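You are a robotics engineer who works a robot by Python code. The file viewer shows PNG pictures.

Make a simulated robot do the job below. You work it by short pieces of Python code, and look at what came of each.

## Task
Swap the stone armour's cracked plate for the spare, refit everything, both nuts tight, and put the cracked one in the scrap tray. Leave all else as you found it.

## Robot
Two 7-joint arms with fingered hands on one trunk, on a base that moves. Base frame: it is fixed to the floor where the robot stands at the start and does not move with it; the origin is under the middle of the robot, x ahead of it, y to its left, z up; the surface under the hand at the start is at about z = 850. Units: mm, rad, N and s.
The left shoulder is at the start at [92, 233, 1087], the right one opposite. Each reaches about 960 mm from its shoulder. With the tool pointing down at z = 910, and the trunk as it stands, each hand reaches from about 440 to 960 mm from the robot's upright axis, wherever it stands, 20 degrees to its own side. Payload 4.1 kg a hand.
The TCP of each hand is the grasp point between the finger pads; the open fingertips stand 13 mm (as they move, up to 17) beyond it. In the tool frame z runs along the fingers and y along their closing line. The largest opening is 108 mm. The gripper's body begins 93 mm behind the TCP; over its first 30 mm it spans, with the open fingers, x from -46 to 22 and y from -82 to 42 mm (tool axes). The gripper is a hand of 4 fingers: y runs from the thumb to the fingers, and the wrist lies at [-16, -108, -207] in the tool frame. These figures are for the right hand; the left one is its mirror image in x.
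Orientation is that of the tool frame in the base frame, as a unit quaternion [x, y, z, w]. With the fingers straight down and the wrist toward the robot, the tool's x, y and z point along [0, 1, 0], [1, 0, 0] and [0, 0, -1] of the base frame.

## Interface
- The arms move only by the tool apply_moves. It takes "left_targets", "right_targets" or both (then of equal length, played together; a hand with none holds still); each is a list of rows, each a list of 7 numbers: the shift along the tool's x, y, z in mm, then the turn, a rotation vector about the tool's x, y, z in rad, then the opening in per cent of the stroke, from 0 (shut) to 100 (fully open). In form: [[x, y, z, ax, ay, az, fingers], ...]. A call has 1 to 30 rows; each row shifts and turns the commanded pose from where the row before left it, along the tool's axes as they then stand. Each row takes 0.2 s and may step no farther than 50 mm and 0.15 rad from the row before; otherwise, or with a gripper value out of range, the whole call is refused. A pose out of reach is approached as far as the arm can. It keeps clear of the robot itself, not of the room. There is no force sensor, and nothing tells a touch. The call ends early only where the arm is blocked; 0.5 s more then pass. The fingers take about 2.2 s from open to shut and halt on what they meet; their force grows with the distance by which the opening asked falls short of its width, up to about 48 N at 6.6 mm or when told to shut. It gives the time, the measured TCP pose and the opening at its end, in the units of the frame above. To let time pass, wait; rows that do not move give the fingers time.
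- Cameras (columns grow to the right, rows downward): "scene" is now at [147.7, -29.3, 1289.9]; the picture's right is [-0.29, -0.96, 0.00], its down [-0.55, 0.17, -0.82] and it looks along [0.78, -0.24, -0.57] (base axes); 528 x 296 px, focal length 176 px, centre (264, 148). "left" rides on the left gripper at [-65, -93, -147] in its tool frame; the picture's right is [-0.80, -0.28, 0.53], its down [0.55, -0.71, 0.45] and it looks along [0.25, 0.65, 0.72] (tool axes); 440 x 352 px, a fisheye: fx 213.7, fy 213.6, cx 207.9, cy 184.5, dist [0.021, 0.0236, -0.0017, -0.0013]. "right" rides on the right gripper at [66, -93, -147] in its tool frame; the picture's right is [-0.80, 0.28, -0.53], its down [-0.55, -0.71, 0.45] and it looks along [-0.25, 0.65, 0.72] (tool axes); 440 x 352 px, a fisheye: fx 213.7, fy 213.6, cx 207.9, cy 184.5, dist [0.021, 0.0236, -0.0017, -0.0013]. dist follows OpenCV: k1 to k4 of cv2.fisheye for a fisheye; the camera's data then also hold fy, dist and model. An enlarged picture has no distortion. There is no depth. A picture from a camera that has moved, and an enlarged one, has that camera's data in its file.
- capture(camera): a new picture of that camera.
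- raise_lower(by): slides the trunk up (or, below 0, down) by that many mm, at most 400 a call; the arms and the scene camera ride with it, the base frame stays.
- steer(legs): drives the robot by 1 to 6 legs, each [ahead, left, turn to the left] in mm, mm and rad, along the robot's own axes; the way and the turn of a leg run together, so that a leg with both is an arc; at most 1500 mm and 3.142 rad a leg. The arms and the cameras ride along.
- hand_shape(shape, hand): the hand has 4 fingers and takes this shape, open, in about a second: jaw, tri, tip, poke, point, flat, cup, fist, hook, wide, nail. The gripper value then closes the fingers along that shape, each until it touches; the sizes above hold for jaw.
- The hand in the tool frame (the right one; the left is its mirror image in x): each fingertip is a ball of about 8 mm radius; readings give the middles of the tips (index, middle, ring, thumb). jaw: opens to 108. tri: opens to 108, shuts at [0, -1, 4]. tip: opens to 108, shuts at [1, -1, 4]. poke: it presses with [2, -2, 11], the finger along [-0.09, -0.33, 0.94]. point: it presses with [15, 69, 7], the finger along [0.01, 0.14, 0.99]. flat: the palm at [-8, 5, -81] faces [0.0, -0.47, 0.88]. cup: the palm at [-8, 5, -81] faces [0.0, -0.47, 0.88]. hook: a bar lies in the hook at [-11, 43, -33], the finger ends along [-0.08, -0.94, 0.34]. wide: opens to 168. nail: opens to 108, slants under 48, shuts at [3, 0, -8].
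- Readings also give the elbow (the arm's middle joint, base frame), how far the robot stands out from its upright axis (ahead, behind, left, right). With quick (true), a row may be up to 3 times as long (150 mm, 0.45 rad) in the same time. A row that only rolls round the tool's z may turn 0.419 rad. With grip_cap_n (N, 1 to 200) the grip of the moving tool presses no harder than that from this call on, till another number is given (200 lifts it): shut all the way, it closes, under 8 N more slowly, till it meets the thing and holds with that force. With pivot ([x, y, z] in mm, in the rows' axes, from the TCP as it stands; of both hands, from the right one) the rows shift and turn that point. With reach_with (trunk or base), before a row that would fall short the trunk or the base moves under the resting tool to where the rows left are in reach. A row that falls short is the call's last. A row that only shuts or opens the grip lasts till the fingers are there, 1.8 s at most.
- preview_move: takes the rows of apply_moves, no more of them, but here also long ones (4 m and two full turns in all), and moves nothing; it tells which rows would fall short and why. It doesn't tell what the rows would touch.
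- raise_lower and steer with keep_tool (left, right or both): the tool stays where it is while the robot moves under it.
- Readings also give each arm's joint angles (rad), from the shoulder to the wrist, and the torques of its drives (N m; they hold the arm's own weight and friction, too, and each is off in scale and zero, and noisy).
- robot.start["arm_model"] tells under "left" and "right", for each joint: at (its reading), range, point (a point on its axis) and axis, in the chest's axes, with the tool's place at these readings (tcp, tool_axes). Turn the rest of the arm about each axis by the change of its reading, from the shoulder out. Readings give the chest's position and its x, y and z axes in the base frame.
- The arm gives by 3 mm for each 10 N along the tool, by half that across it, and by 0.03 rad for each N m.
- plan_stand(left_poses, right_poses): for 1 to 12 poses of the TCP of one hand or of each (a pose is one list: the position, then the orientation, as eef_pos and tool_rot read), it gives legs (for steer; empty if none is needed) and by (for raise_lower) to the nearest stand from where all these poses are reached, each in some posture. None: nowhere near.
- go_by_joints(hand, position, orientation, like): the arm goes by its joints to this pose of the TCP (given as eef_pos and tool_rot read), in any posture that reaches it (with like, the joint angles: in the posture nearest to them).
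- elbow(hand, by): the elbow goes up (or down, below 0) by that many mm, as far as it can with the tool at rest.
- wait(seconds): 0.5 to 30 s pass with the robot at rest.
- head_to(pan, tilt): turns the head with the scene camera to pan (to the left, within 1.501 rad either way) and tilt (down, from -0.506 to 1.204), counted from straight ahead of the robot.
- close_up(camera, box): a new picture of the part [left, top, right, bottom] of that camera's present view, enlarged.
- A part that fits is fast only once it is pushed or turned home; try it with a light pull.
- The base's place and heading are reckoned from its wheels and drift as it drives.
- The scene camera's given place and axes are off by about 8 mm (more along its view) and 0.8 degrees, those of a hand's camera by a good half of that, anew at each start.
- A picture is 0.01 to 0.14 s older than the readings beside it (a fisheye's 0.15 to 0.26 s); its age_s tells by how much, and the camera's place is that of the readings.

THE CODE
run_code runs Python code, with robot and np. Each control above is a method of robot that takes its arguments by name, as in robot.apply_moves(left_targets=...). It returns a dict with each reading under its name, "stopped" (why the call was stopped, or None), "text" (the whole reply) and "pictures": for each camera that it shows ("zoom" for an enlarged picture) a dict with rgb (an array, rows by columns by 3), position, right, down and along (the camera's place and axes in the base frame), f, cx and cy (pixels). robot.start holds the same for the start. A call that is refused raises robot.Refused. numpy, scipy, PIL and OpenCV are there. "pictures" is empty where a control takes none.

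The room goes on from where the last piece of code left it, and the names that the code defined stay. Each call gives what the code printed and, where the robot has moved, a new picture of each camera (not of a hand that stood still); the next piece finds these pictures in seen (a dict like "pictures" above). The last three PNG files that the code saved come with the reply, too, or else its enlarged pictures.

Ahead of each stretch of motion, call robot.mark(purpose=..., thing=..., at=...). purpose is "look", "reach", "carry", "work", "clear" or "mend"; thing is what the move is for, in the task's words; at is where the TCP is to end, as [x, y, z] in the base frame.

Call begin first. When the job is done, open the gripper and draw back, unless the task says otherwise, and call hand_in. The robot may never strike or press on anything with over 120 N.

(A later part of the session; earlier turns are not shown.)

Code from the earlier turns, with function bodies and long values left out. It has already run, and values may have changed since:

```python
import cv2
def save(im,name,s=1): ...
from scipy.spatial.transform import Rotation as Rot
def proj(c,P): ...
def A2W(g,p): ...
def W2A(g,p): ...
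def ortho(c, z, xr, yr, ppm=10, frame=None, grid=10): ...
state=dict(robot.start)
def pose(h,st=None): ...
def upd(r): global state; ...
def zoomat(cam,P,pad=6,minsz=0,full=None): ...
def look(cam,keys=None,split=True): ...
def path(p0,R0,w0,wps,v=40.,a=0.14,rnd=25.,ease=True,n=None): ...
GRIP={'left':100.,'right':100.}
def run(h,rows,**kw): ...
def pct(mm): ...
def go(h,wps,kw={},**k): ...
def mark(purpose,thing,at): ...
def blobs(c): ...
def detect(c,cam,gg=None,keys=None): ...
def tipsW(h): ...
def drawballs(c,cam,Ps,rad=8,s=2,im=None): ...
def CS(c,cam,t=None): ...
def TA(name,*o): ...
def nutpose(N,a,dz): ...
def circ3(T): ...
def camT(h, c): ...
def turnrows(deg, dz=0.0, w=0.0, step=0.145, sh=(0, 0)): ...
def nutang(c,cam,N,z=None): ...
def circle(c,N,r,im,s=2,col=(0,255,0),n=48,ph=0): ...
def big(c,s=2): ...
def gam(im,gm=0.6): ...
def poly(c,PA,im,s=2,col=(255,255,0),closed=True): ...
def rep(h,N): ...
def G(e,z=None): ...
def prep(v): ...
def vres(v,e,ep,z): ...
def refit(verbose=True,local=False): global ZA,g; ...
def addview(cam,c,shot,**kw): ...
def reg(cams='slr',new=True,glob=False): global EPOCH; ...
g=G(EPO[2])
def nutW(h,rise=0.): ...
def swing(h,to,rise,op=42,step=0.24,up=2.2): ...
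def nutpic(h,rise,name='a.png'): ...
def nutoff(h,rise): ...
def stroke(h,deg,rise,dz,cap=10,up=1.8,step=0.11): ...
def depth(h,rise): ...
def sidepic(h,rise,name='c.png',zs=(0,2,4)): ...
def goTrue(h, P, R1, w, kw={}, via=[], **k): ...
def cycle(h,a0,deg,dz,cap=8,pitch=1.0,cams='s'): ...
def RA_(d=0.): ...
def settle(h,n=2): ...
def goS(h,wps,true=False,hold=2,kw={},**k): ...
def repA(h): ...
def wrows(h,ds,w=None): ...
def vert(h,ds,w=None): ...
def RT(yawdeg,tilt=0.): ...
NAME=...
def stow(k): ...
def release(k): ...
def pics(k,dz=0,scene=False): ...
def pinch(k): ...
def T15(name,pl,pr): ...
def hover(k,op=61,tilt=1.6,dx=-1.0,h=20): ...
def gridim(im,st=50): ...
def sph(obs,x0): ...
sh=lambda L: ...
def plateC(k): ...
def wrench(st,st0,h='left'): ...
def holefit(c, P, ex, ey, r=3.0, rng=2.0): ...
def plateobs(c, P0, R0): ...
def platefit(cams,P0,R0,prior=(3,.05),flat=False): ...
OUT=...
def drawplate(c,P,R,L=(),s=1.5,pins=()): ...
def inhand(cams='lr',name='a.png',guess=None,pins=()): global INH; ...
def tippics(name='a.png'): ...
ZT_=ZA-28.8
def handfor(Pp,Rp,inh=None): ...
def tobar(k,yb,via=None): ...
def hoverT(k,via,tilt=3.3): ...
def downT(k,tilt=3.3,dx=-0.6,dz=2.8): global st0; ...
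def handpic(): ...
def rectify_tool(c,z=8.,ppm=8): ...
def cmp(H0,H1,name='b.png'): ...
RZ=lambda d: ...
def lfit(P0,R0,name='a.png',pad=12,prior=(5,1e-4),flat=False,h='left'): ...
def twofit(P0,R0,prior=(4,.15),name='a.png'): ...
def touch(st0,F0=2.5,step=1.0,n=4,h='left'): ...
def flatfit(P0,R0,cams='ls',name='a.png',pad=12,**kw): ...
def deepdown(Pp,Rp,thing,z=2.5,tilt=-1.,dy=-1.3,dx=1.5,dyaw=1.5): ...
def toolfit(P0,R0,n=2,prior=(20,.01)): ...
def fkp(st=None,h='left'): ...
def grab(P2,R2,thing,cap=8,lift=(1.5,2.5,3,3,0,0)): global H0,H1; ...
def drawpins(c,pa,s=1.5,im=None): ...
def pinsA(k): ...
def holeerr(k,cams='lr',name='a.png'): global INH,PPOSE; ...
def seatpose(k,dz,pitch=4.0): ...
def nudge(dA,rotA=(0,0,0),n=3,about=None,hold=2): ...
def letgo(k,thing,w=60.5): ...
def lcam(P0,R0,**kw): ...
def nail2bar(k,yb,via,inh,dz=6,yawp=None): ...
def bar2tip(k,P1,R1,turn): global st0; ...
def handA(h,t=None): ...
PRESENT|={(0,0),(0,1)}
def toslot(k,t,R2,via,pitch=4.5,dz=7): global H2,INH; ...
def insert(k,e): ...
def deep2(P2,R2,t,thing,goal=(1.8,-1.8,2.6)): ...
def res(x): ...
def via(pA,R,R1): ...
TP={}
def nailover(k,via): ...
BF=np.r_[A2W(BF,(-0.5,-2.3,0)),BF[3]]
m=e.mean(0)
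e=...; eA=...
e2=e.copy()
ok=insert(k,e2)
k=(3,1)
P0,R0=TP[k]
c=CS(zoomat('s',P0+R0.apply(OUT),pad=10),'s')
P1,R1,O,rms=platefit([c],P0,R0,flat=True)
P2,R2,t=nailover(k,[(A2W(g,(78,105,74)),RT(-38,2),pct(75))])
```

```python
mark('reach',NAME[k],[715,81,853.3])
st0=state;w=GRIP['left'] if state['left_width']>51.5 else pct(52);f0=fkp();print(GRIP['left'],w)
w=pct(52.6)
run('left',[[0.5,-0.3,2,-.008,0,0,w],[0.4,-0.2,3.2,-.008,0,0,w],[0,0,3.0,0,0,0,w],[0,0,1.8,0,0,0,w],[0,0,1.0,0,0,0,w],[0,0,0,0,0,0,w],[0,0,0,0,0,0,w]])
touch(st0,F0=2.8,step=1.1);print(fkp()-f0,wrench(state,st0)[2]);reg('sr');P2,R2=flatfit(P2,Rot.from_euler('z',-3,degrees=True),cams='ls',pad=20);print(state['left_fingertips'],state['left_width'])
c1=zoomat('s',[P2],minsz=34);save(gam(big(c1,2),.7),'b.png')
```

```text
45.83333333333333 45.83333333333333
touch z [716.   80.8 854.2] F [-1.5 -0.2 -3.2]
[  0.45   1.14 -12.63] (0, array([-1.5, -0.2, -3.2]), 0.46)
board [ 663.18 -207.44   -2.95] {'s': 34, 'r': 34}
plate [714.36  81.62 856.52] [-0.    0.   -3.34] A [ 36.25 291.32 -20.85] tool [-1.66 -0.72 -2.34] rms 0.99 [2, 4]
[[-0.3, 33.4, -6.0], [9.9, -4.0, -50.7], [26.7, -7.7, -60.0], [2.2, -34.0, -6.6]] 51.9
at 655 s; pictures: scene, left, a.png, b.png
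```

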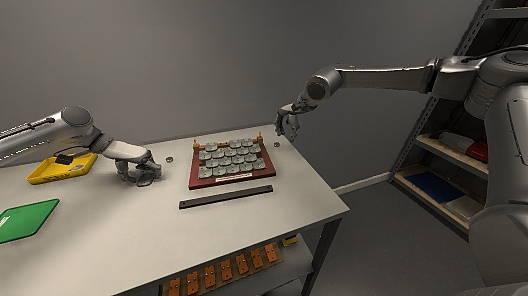

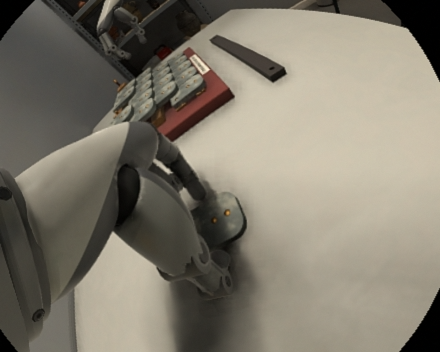

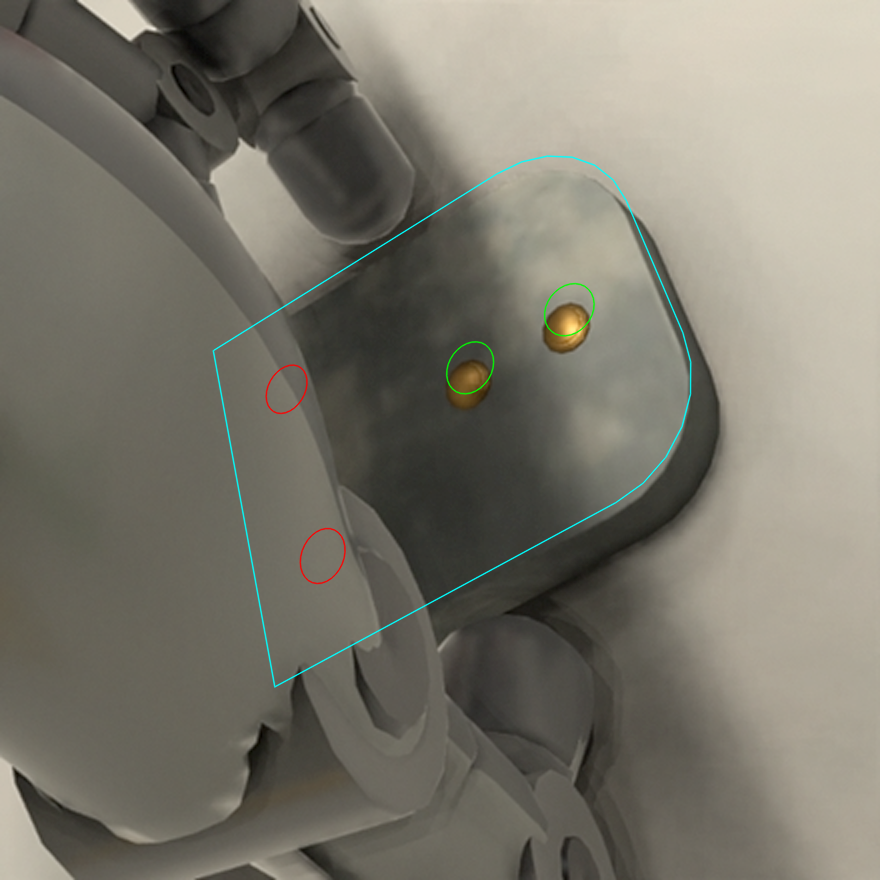

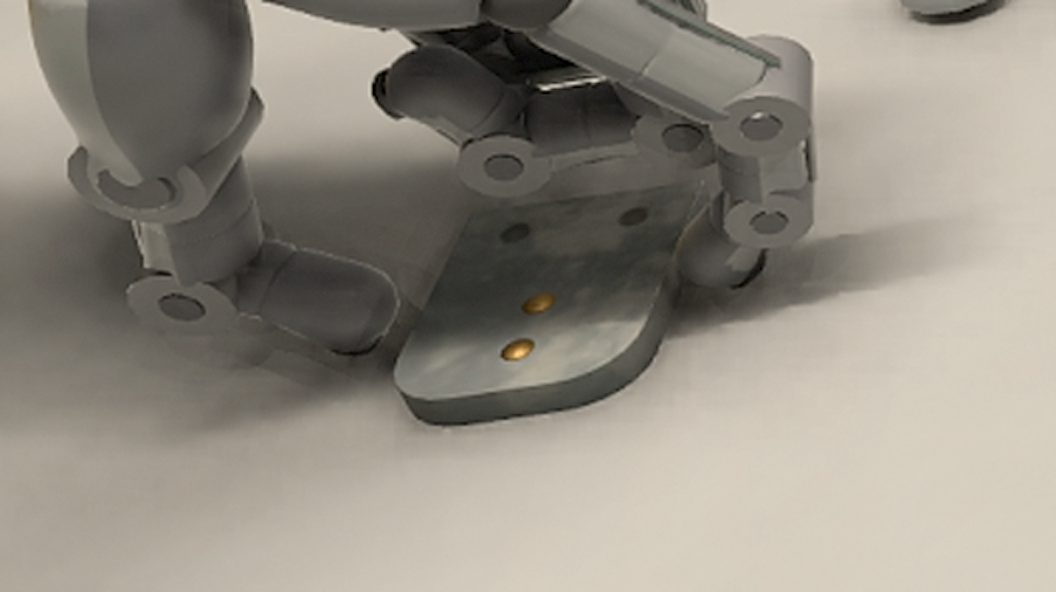

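```python
run('left',[[0,0,0.9,0,0,0,0],[0,0,1.0,0,0,0,0],[0,0,0,0,0,0,0]],grip_cap_n=6);upd(robot.wait(seconds=2.2))
print(state['left_fingertips'],state['left_width'],wrench(state,st0)[2]);H0=handpic();f0=fkp()
mark('carry',NAME[k],pose('left')[0]+[0,0,12])
run('left',vert('left',(0.6,0.8,1.0,1.3,1.5,1.6,1.8,1.8,1.6,1.0,0,0)));H1=handpic();cmp(H0,H1);print(fkp()-f0,state['left_fingertips'],state['left_width'],wrench(state,st0)[2])
c1=zoomat('s',[P2],minsz=34);save(gam(big(c1,2),.7),'c.png')
p,R=pose('left');P3,R3=flatfit(p+R.apply([0.5,-2,-2]),Rot.from_euler('xyz',[-2,0,-3],degrees=True),cams='ls',pad=20,prior=(6,.15))
print('bottom corners z-table',(P3+R3.apply([[28,22,-8],[28,-22,-8],[-20,22,-8],[-20,-22,-8]]))[:,2]-ZT_)
```

```text
[[-1.4, 26.1, -8.2], [9.9, -3.0, -62.4], [27.5, -6.7, -70.8], [0.5, -29.3, -9.1]] 39.3 (0, array([-0.3,  0.1, -2.1]), 0.67)
[-0.35 -0.05 13.36] [[-0.7, 25.1, -6.5], [9.3, -2.7, -62.0], [26.7, -4.8, -70.9], [0.9, -27.8, -10.1]] 36.7 (0, array([-0.1,  0.1,  0.7]), 0.99)
plate [716.31  81.61 864.44] [ 5.73 -3.44 -3.32] A [ 38.2  291.4  -12.93] tool [ 1.11  0.2  -1.04] rms 0.30 [2, 3]
bottom corners z-table [11.8   7.41  8.92  4.53]
at 661 s; pictures: scene, left, b.png, c.png, a.png
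```

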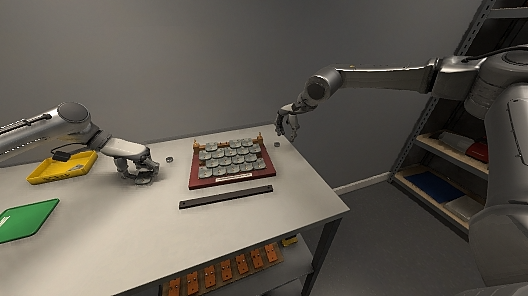

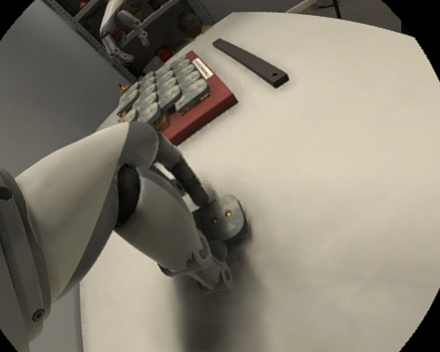

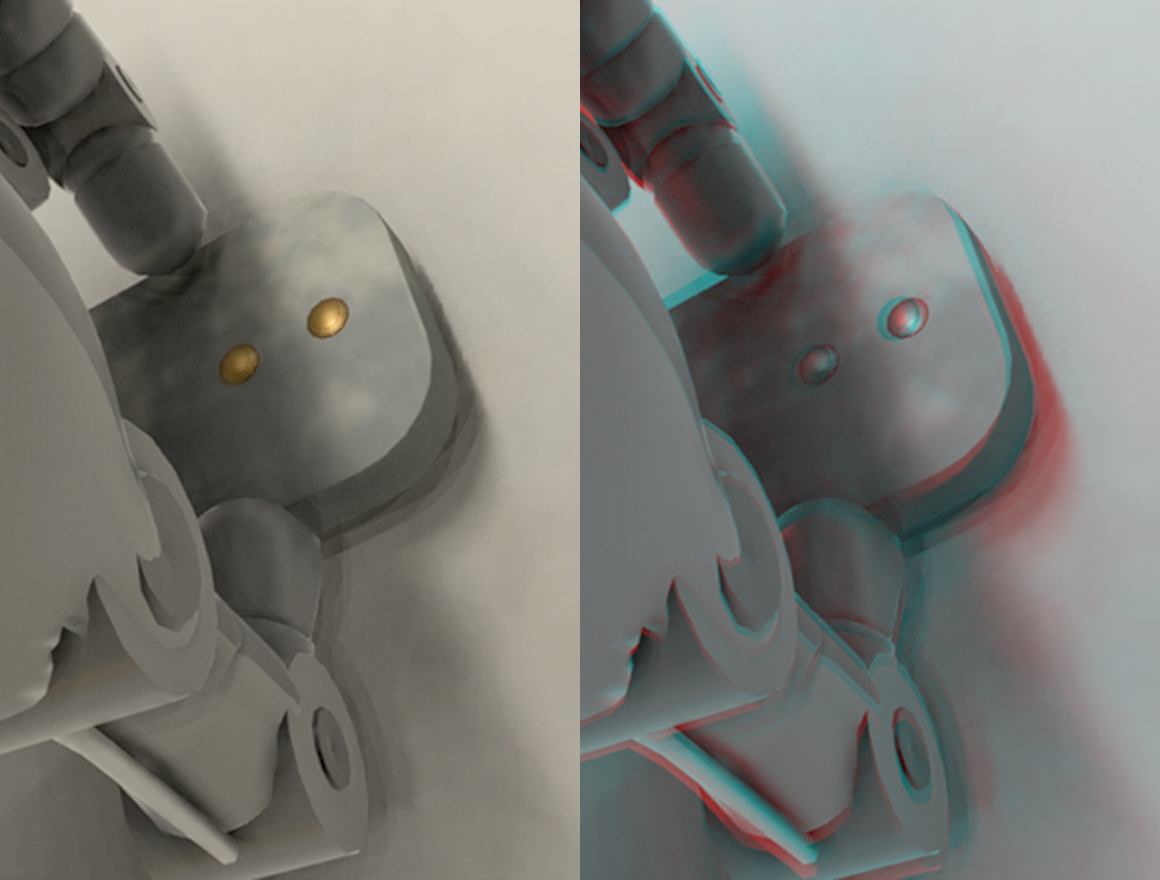

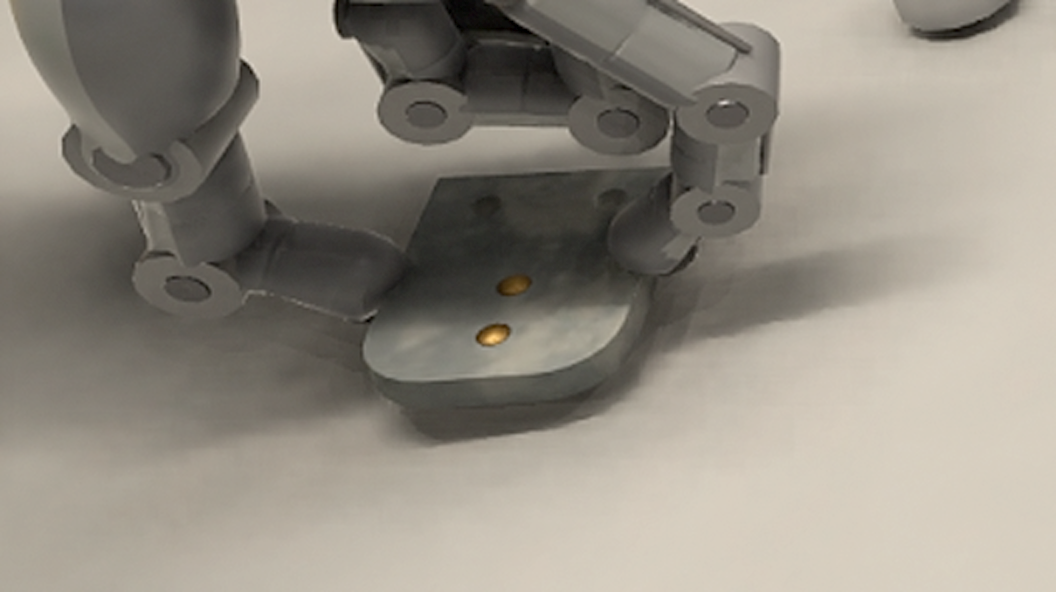

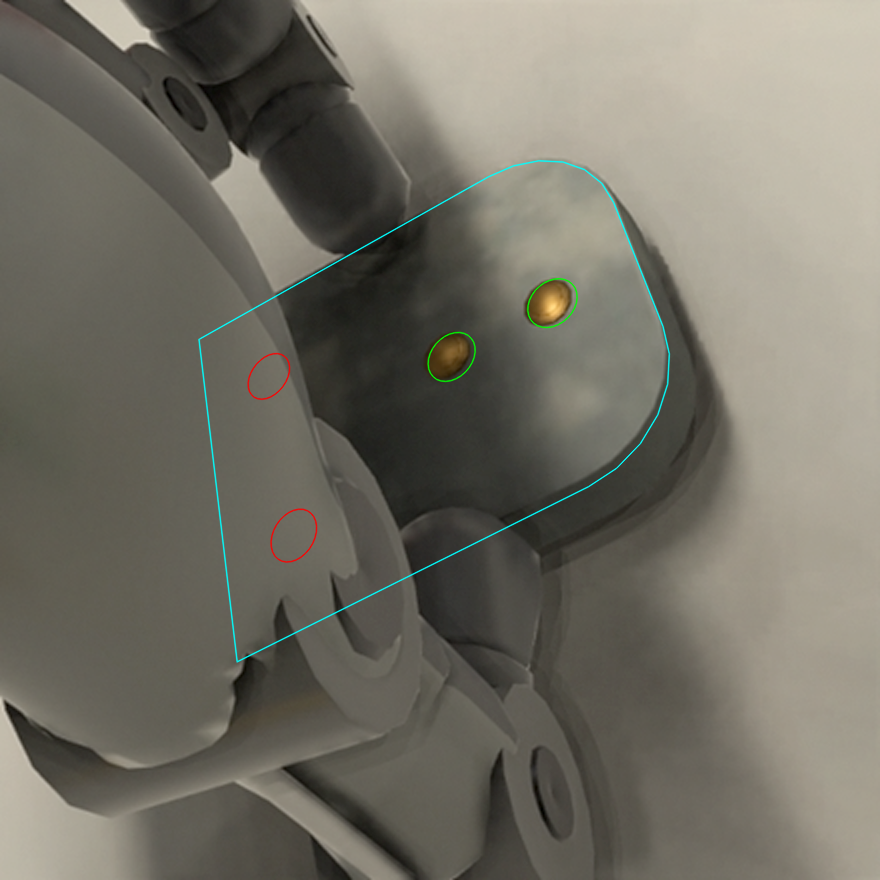

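```python
def barfit(cam='s',BF0=None):
    BF0=BF if BF0 is None else BF0;H=[]
    for yy in (127,-127):
        Q=A2W(BF0,(0,yy,0));c=CS(zoomat(cam,[Q],minsz=22),cam)
        im=ortho(c,0,(-9,9),(yy-9,yy+9),ppm=10,frame=BF0,grid=0) if False else None
        xs=np.arange(-8,8.01,.1);ys=np.arange(-12,12.01,.1);X,Y=np.meshgrid(xs,ys)
        uv=proj(c,A2W(BF0,np.stack([X.ravel(),Y.ravel()+yy,0*X.ravel()],1))).astype(np.float32)
        G=cv2.remap(c['rgb'].mean(2).astype(np.float32),uv[:,0].reshape(X.shape),uv[:,1].reshape(X.shape),cv2.INTER_LINEAR)
        kk=np.hypot(*np.meshgrid(np.arange(-50,51),np.arange(-50,51)))/10;K=(kk<3.6)/(kk<3.6).sum()-((kk>=3.8)&(kk<5))/((kk>=3.8)&(kk<5)).sum()
        S=cv2.filter2D(G,-1,K.astype(np.float32),borderType=cv2.BORDER_REPLICATE);i,j=np.unravel_index(S.argmin(),S.shape);H.append((xs[j],ys[i]+yy,0));print('hole',H[-1],S.min())
    H=A2W(BF0,np.array(H));d=H[0]-H[1];print('span',np.linalg.norm(d));return np.r_[H.mean(0),np.arctan2(d[1],d[0])-np.pi/2]
B1=barfit();print(BF,B1)
if np.linalg.norm(B1[:2]-BF[:2])<8:
    BF=B1
    p,R=pose('left');inh=(np.array([1.1,-0.3,-0.8]),R.inv()*Rot.from_euler('xyz',[4.5,-3,-3.3],degrees=True))
    P2,R2=nail2bar(k,60,lambda P,R1:[((668,72,868),R,0),((612,38,869),R1,0),((580,-5,876),R1,0),((571,-40,882),R1,0),(P+[0,6,13],R1,0)],inh)
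    H3=handpic();cmp(H1,H3,'c.png')
    c1=zoomat('s',[P2],minsz=40);save(gam(big(c1,2),.7),'b.png')
```

```text
hole (np.float64(-0.400000000000027), np.float64(126.79999999999995), 0) -47.30468
hole (np.float64(-0.7000000000000259), np.float64(-127.10000000000004), 0) -40.36442
span 253.90017723507006
[ 565.06 -179.05  858.57   -0.04] [ 564.51 -179.18  858.57   -0.04]
w 36.7
board [ 662.99 -207.56   -3.01] {'s': 30, 'l': 4, 'r': 34}
plate [ 567.45 -119.72  873.19] [ 3.41 -1.56 -2.27] A [-100.02   82.71   -4.18] tool [-0.95 -0.5  -1.84] rms 0.21 [2, 3]
on bar frame [ 0.54 59.53 14.62]
at 665 s; pictures: scene, left, a.png, c.png, b.png
```

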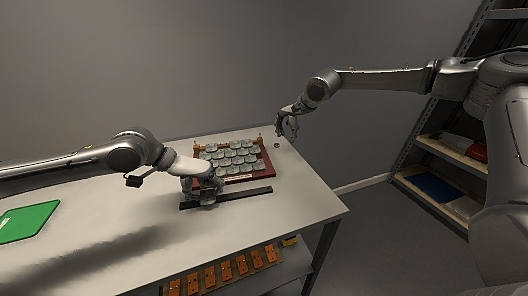

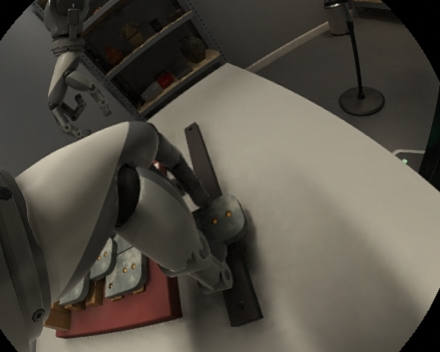

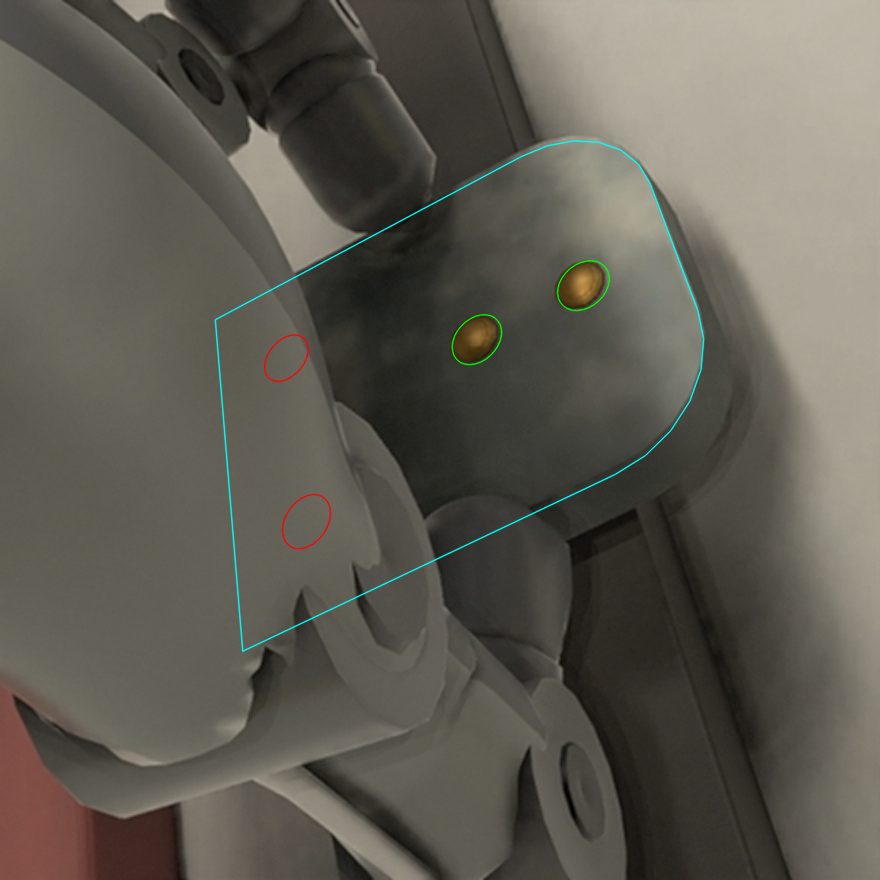

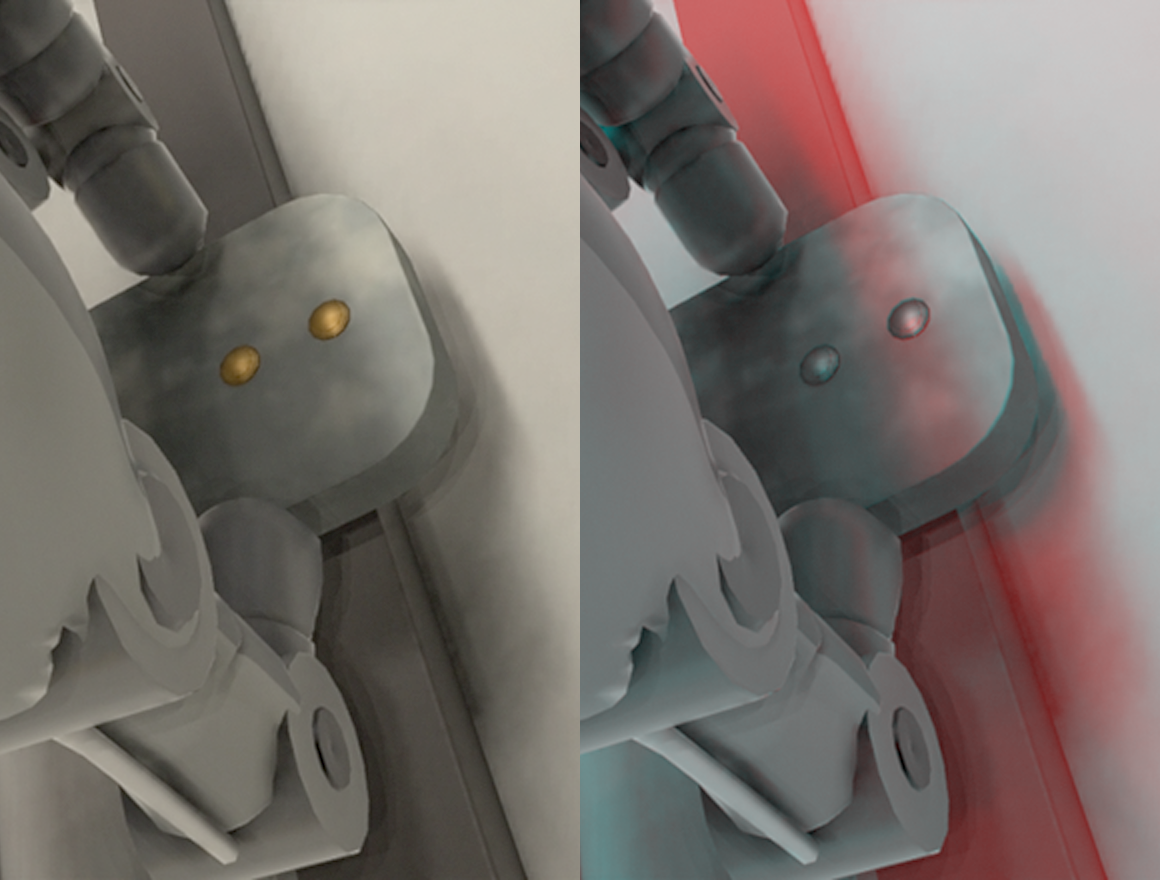

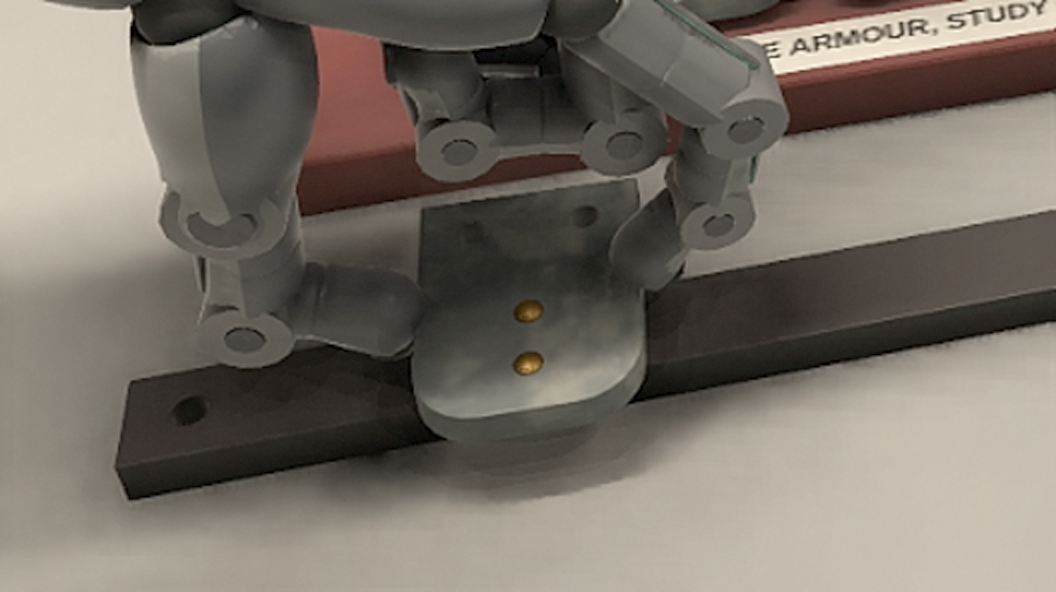

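```python
P2,R2=bar2tip(k,P2-[0,0,1.5],R2,-90);t=toolfit(P2,R2)
save(drawplate(CS(zoomat('l',P2+R2.apply(OUT),pad=12),'l'),P2,R2,s=2),'a.png')
if 14<t[2]<24 and np.abs(t[:2]).max()<6 and abs(W2A(BF,P2)[0])<6:
    t=deep2(P2,R2,t+[1.0,0,0],NAME[k])
```

```text
(0, array([ 0.1, -0.2, -0.7]), 0.95) 36.7
board [ 663.95 -207.55   -2.88] {'s': 28, 'l': 32, 'r': 34}
true A [-101.43   79.76    9.48] yaw rel 2.23 tilt [ 0.98 -0.09] | read A [-100.9    79.98    8.63] w 65.2 tau [20.52, 5.85, 9.51, 0.42, -1.77, -0.05, 0.04]
plate [ 566.34 -120.28  866.57] [-0.  0. -2.] A [-101.88   82.26  -10.8 ] tool [ 2.54 -0.7  20.27] rms 0.08 [4, 1]
[-0.55 58.92  8.  ]
toolfit [[2.79, -0.36, 20.92], [2.57, -0.71, 20.38]] 4
toolfit [[-0.24, -1.57, 2.41], [-0.28, -1.65, 2.25]] 4
fk [  1.33   2.9  -17.56]
at 675 s; pictures: scene, left, a.png
```

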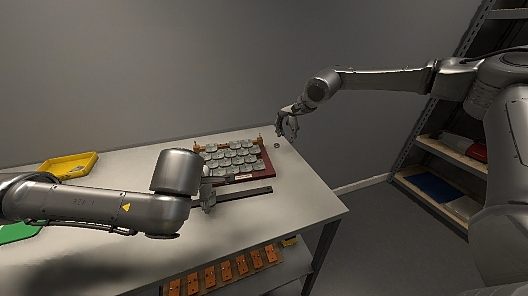

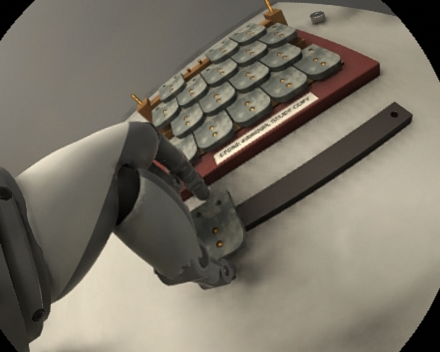

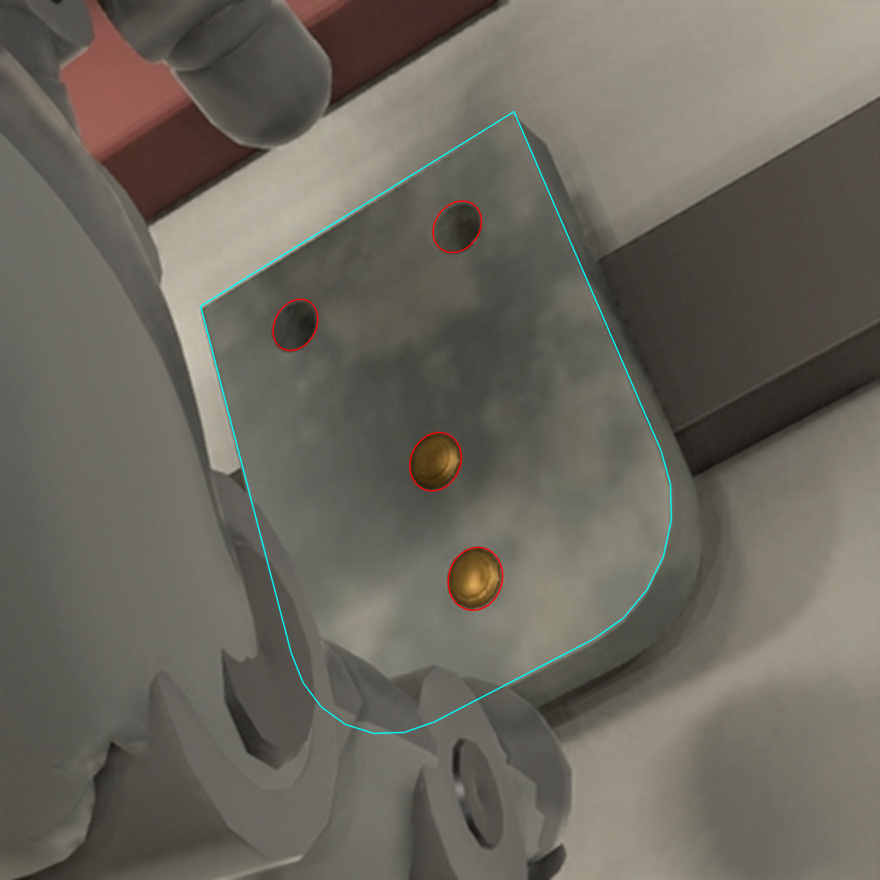

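```python
run('left',[[-0.7,0,0,0,0,0,GRIP['left']]])
P2,R2=grab(P2,R2,NAME[k]);t=toolfit(P2,R2)
if 49<state['left_width']<54 and -0.5<t[2]<4.2:
    e,eA=toslot(k,t,R2,lambda pA,R,R1:[(A2W(g,(-88,78,24)),R,0),(A2W(g,(0,48,48)),R1,0),(A2W(g,(70,26,54)),R1,0)],pitch=5.5)
    m=e.mean(0)
    if np.abs(m[:2]).max()<4 and m[2]>4:
        nudge([-m[0]*.7,-m[1]*.7,-(m[2]-2.3)],[-eA[0]*0.8,0,-eA[2]*.8]);e,eA=holeerr(k,name='c.png');st0=state
```

```text
50.7 [[0.0, 30.1, 3.4], [9.9, -2.9, -63.7], [27.5, -3.8, -71.2], [3.7, -36.5, 3.5]]
board [ 663.63 -207.01   -2.91] {'s': 30, 'l': 32, 'r': 34}
true A [-101.3    81.43    2.67] yaw rel 2.19 tilt [1.03 0.03] | read A [-100.9    81.6     1.23] w 50.7 tau [21.1, 5.29, 9.33, 0.8, -1.91, -0.14, 0.09]
50.7 [[0.0, 30.1, 3.4], [9.9, -2.9, -63.7], [27.5, -3.8, -71.2], [3.7, -36.5, 3.5]]
plate [ 564.97 -120.17  876.8 ] [-0.06  1.16 -2.14] A [-102.94   81.73   -0.56] tool [ 0.35 -1.69  3.21] rms 0.14 [4, 1]
toolfit [[0.61, -1.4, 3.78], [0.65, -1.25, 3.95]] 4
hover [120.87  22.4   43.62]
board [ 663.9  -207.3    -2.87] {'s': 34, 'l': 26, 'r': 32}
hole-pin [[0.82, 0.51, 8.94], [0.94, 0.52, 8.2]] rpy [1.93 4.37 0.45] centre-seat [ 1.3   0.1  16.88] inh [ 0.37 -1.21  3.  ] rms 0.15 [4, 4] w 50.7
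board [ 663.96 -207.18   -2.88] {'s': 34, 'l': 27, 'r': 32}
hole-pin [[0.41, 0.12, 2.59], [0.29, 0.12, 2.55]] rpy [ 0.11  4.26 -0.32] centre-seat [ 0.75  0.21 10.85] inh [ 1.45 -2.26  1.21] rms 0.12 [4, 4] w 50.7
at 686 s; pictures: scene, left, b.png, a.png, c.png
```

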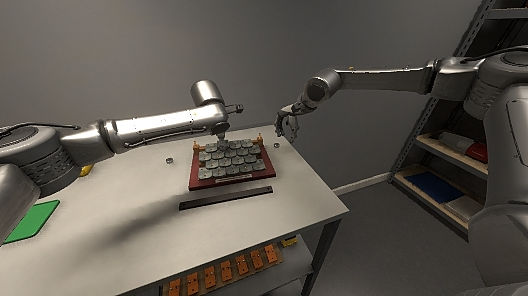

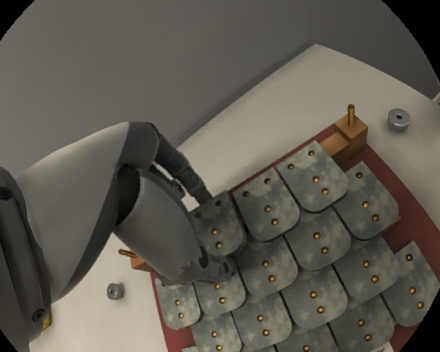

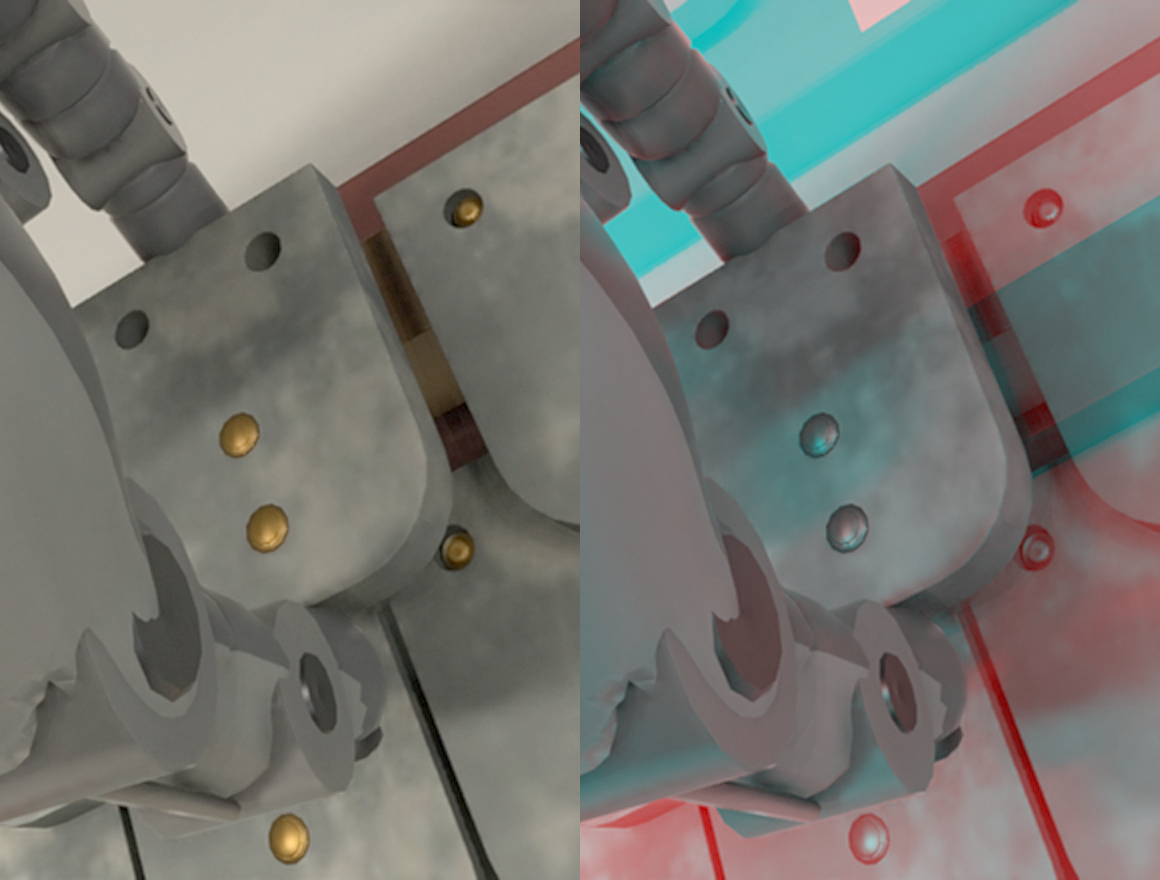

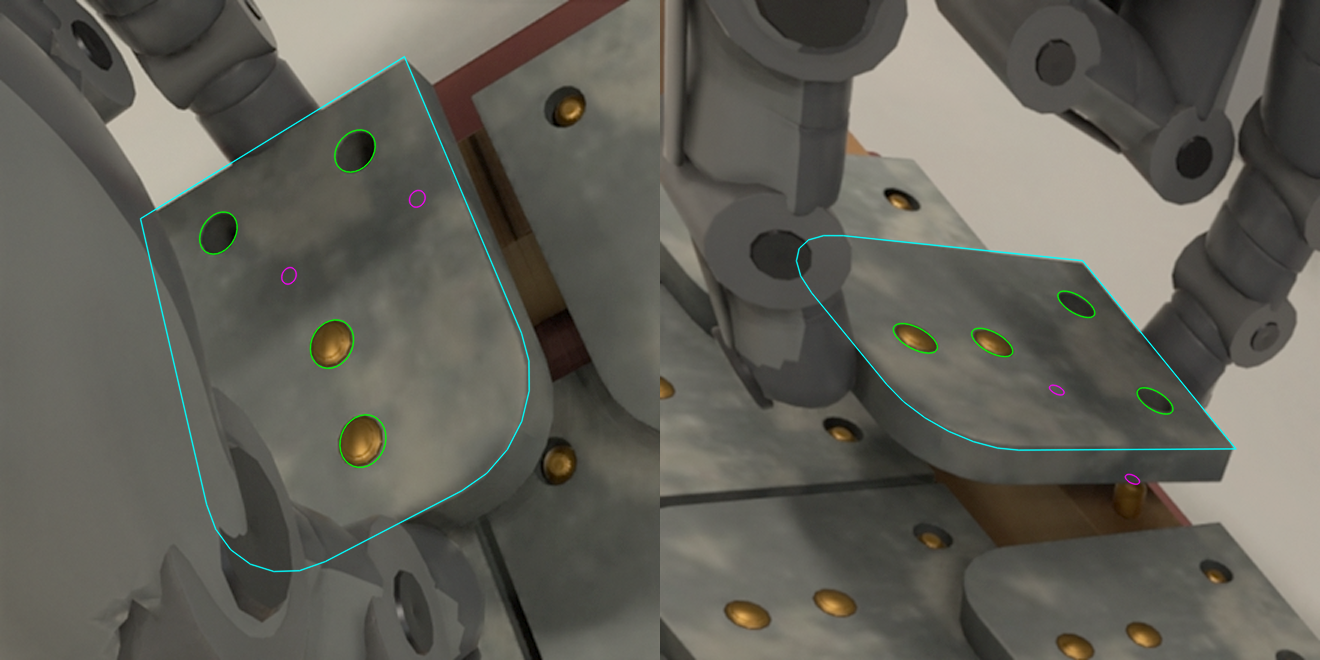

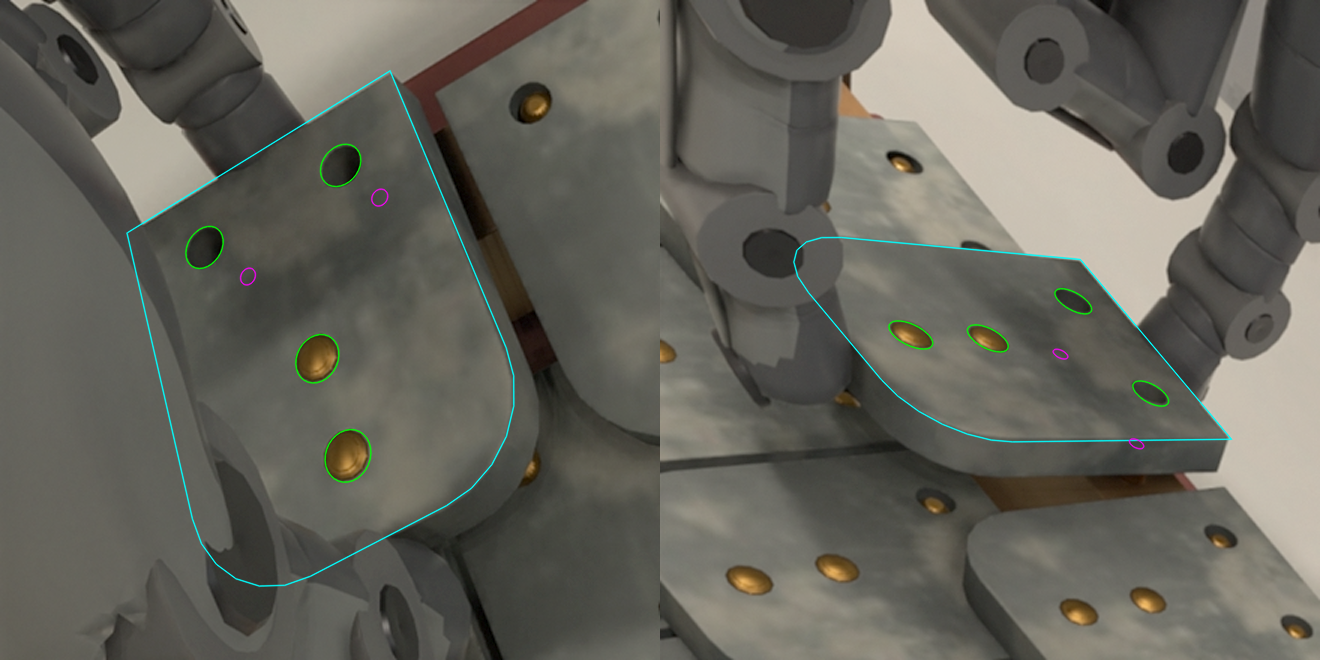

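```python
e2=e.copy();e2[:,0]+=0.2;e2[:,1]*=0.3
ok=insert(k,e2);print(ok)
```

```text
board [ 663.44 -206.83   -2.84] {'s': 34, 'l': 26, 'r': 32}
hole-pin [[0.06, -0.36, -5.04], [-0.21, -0.35, -5.64]] rpy [ 1.59  3.95 -0.61] centre-seat [ 0.27 -0.38  2.84] inh [ 2.84 -2.61  2.73] rms 0.14 [4, 4] w 50.7
(0, array([-0.4, -0.2, -0.5]), 0.77)
board [ 663.46 -206.85   -2.84] {'s': 34, 'l': 26, 'r': 33}
centre-seat [-0.03 -0.09 -0.08] rpy [-0.25 -0.02  0.14] rms 0.19 [4, 4] 63.7
True
at 689 s; pictures: scene, left, c.png, a.png
```

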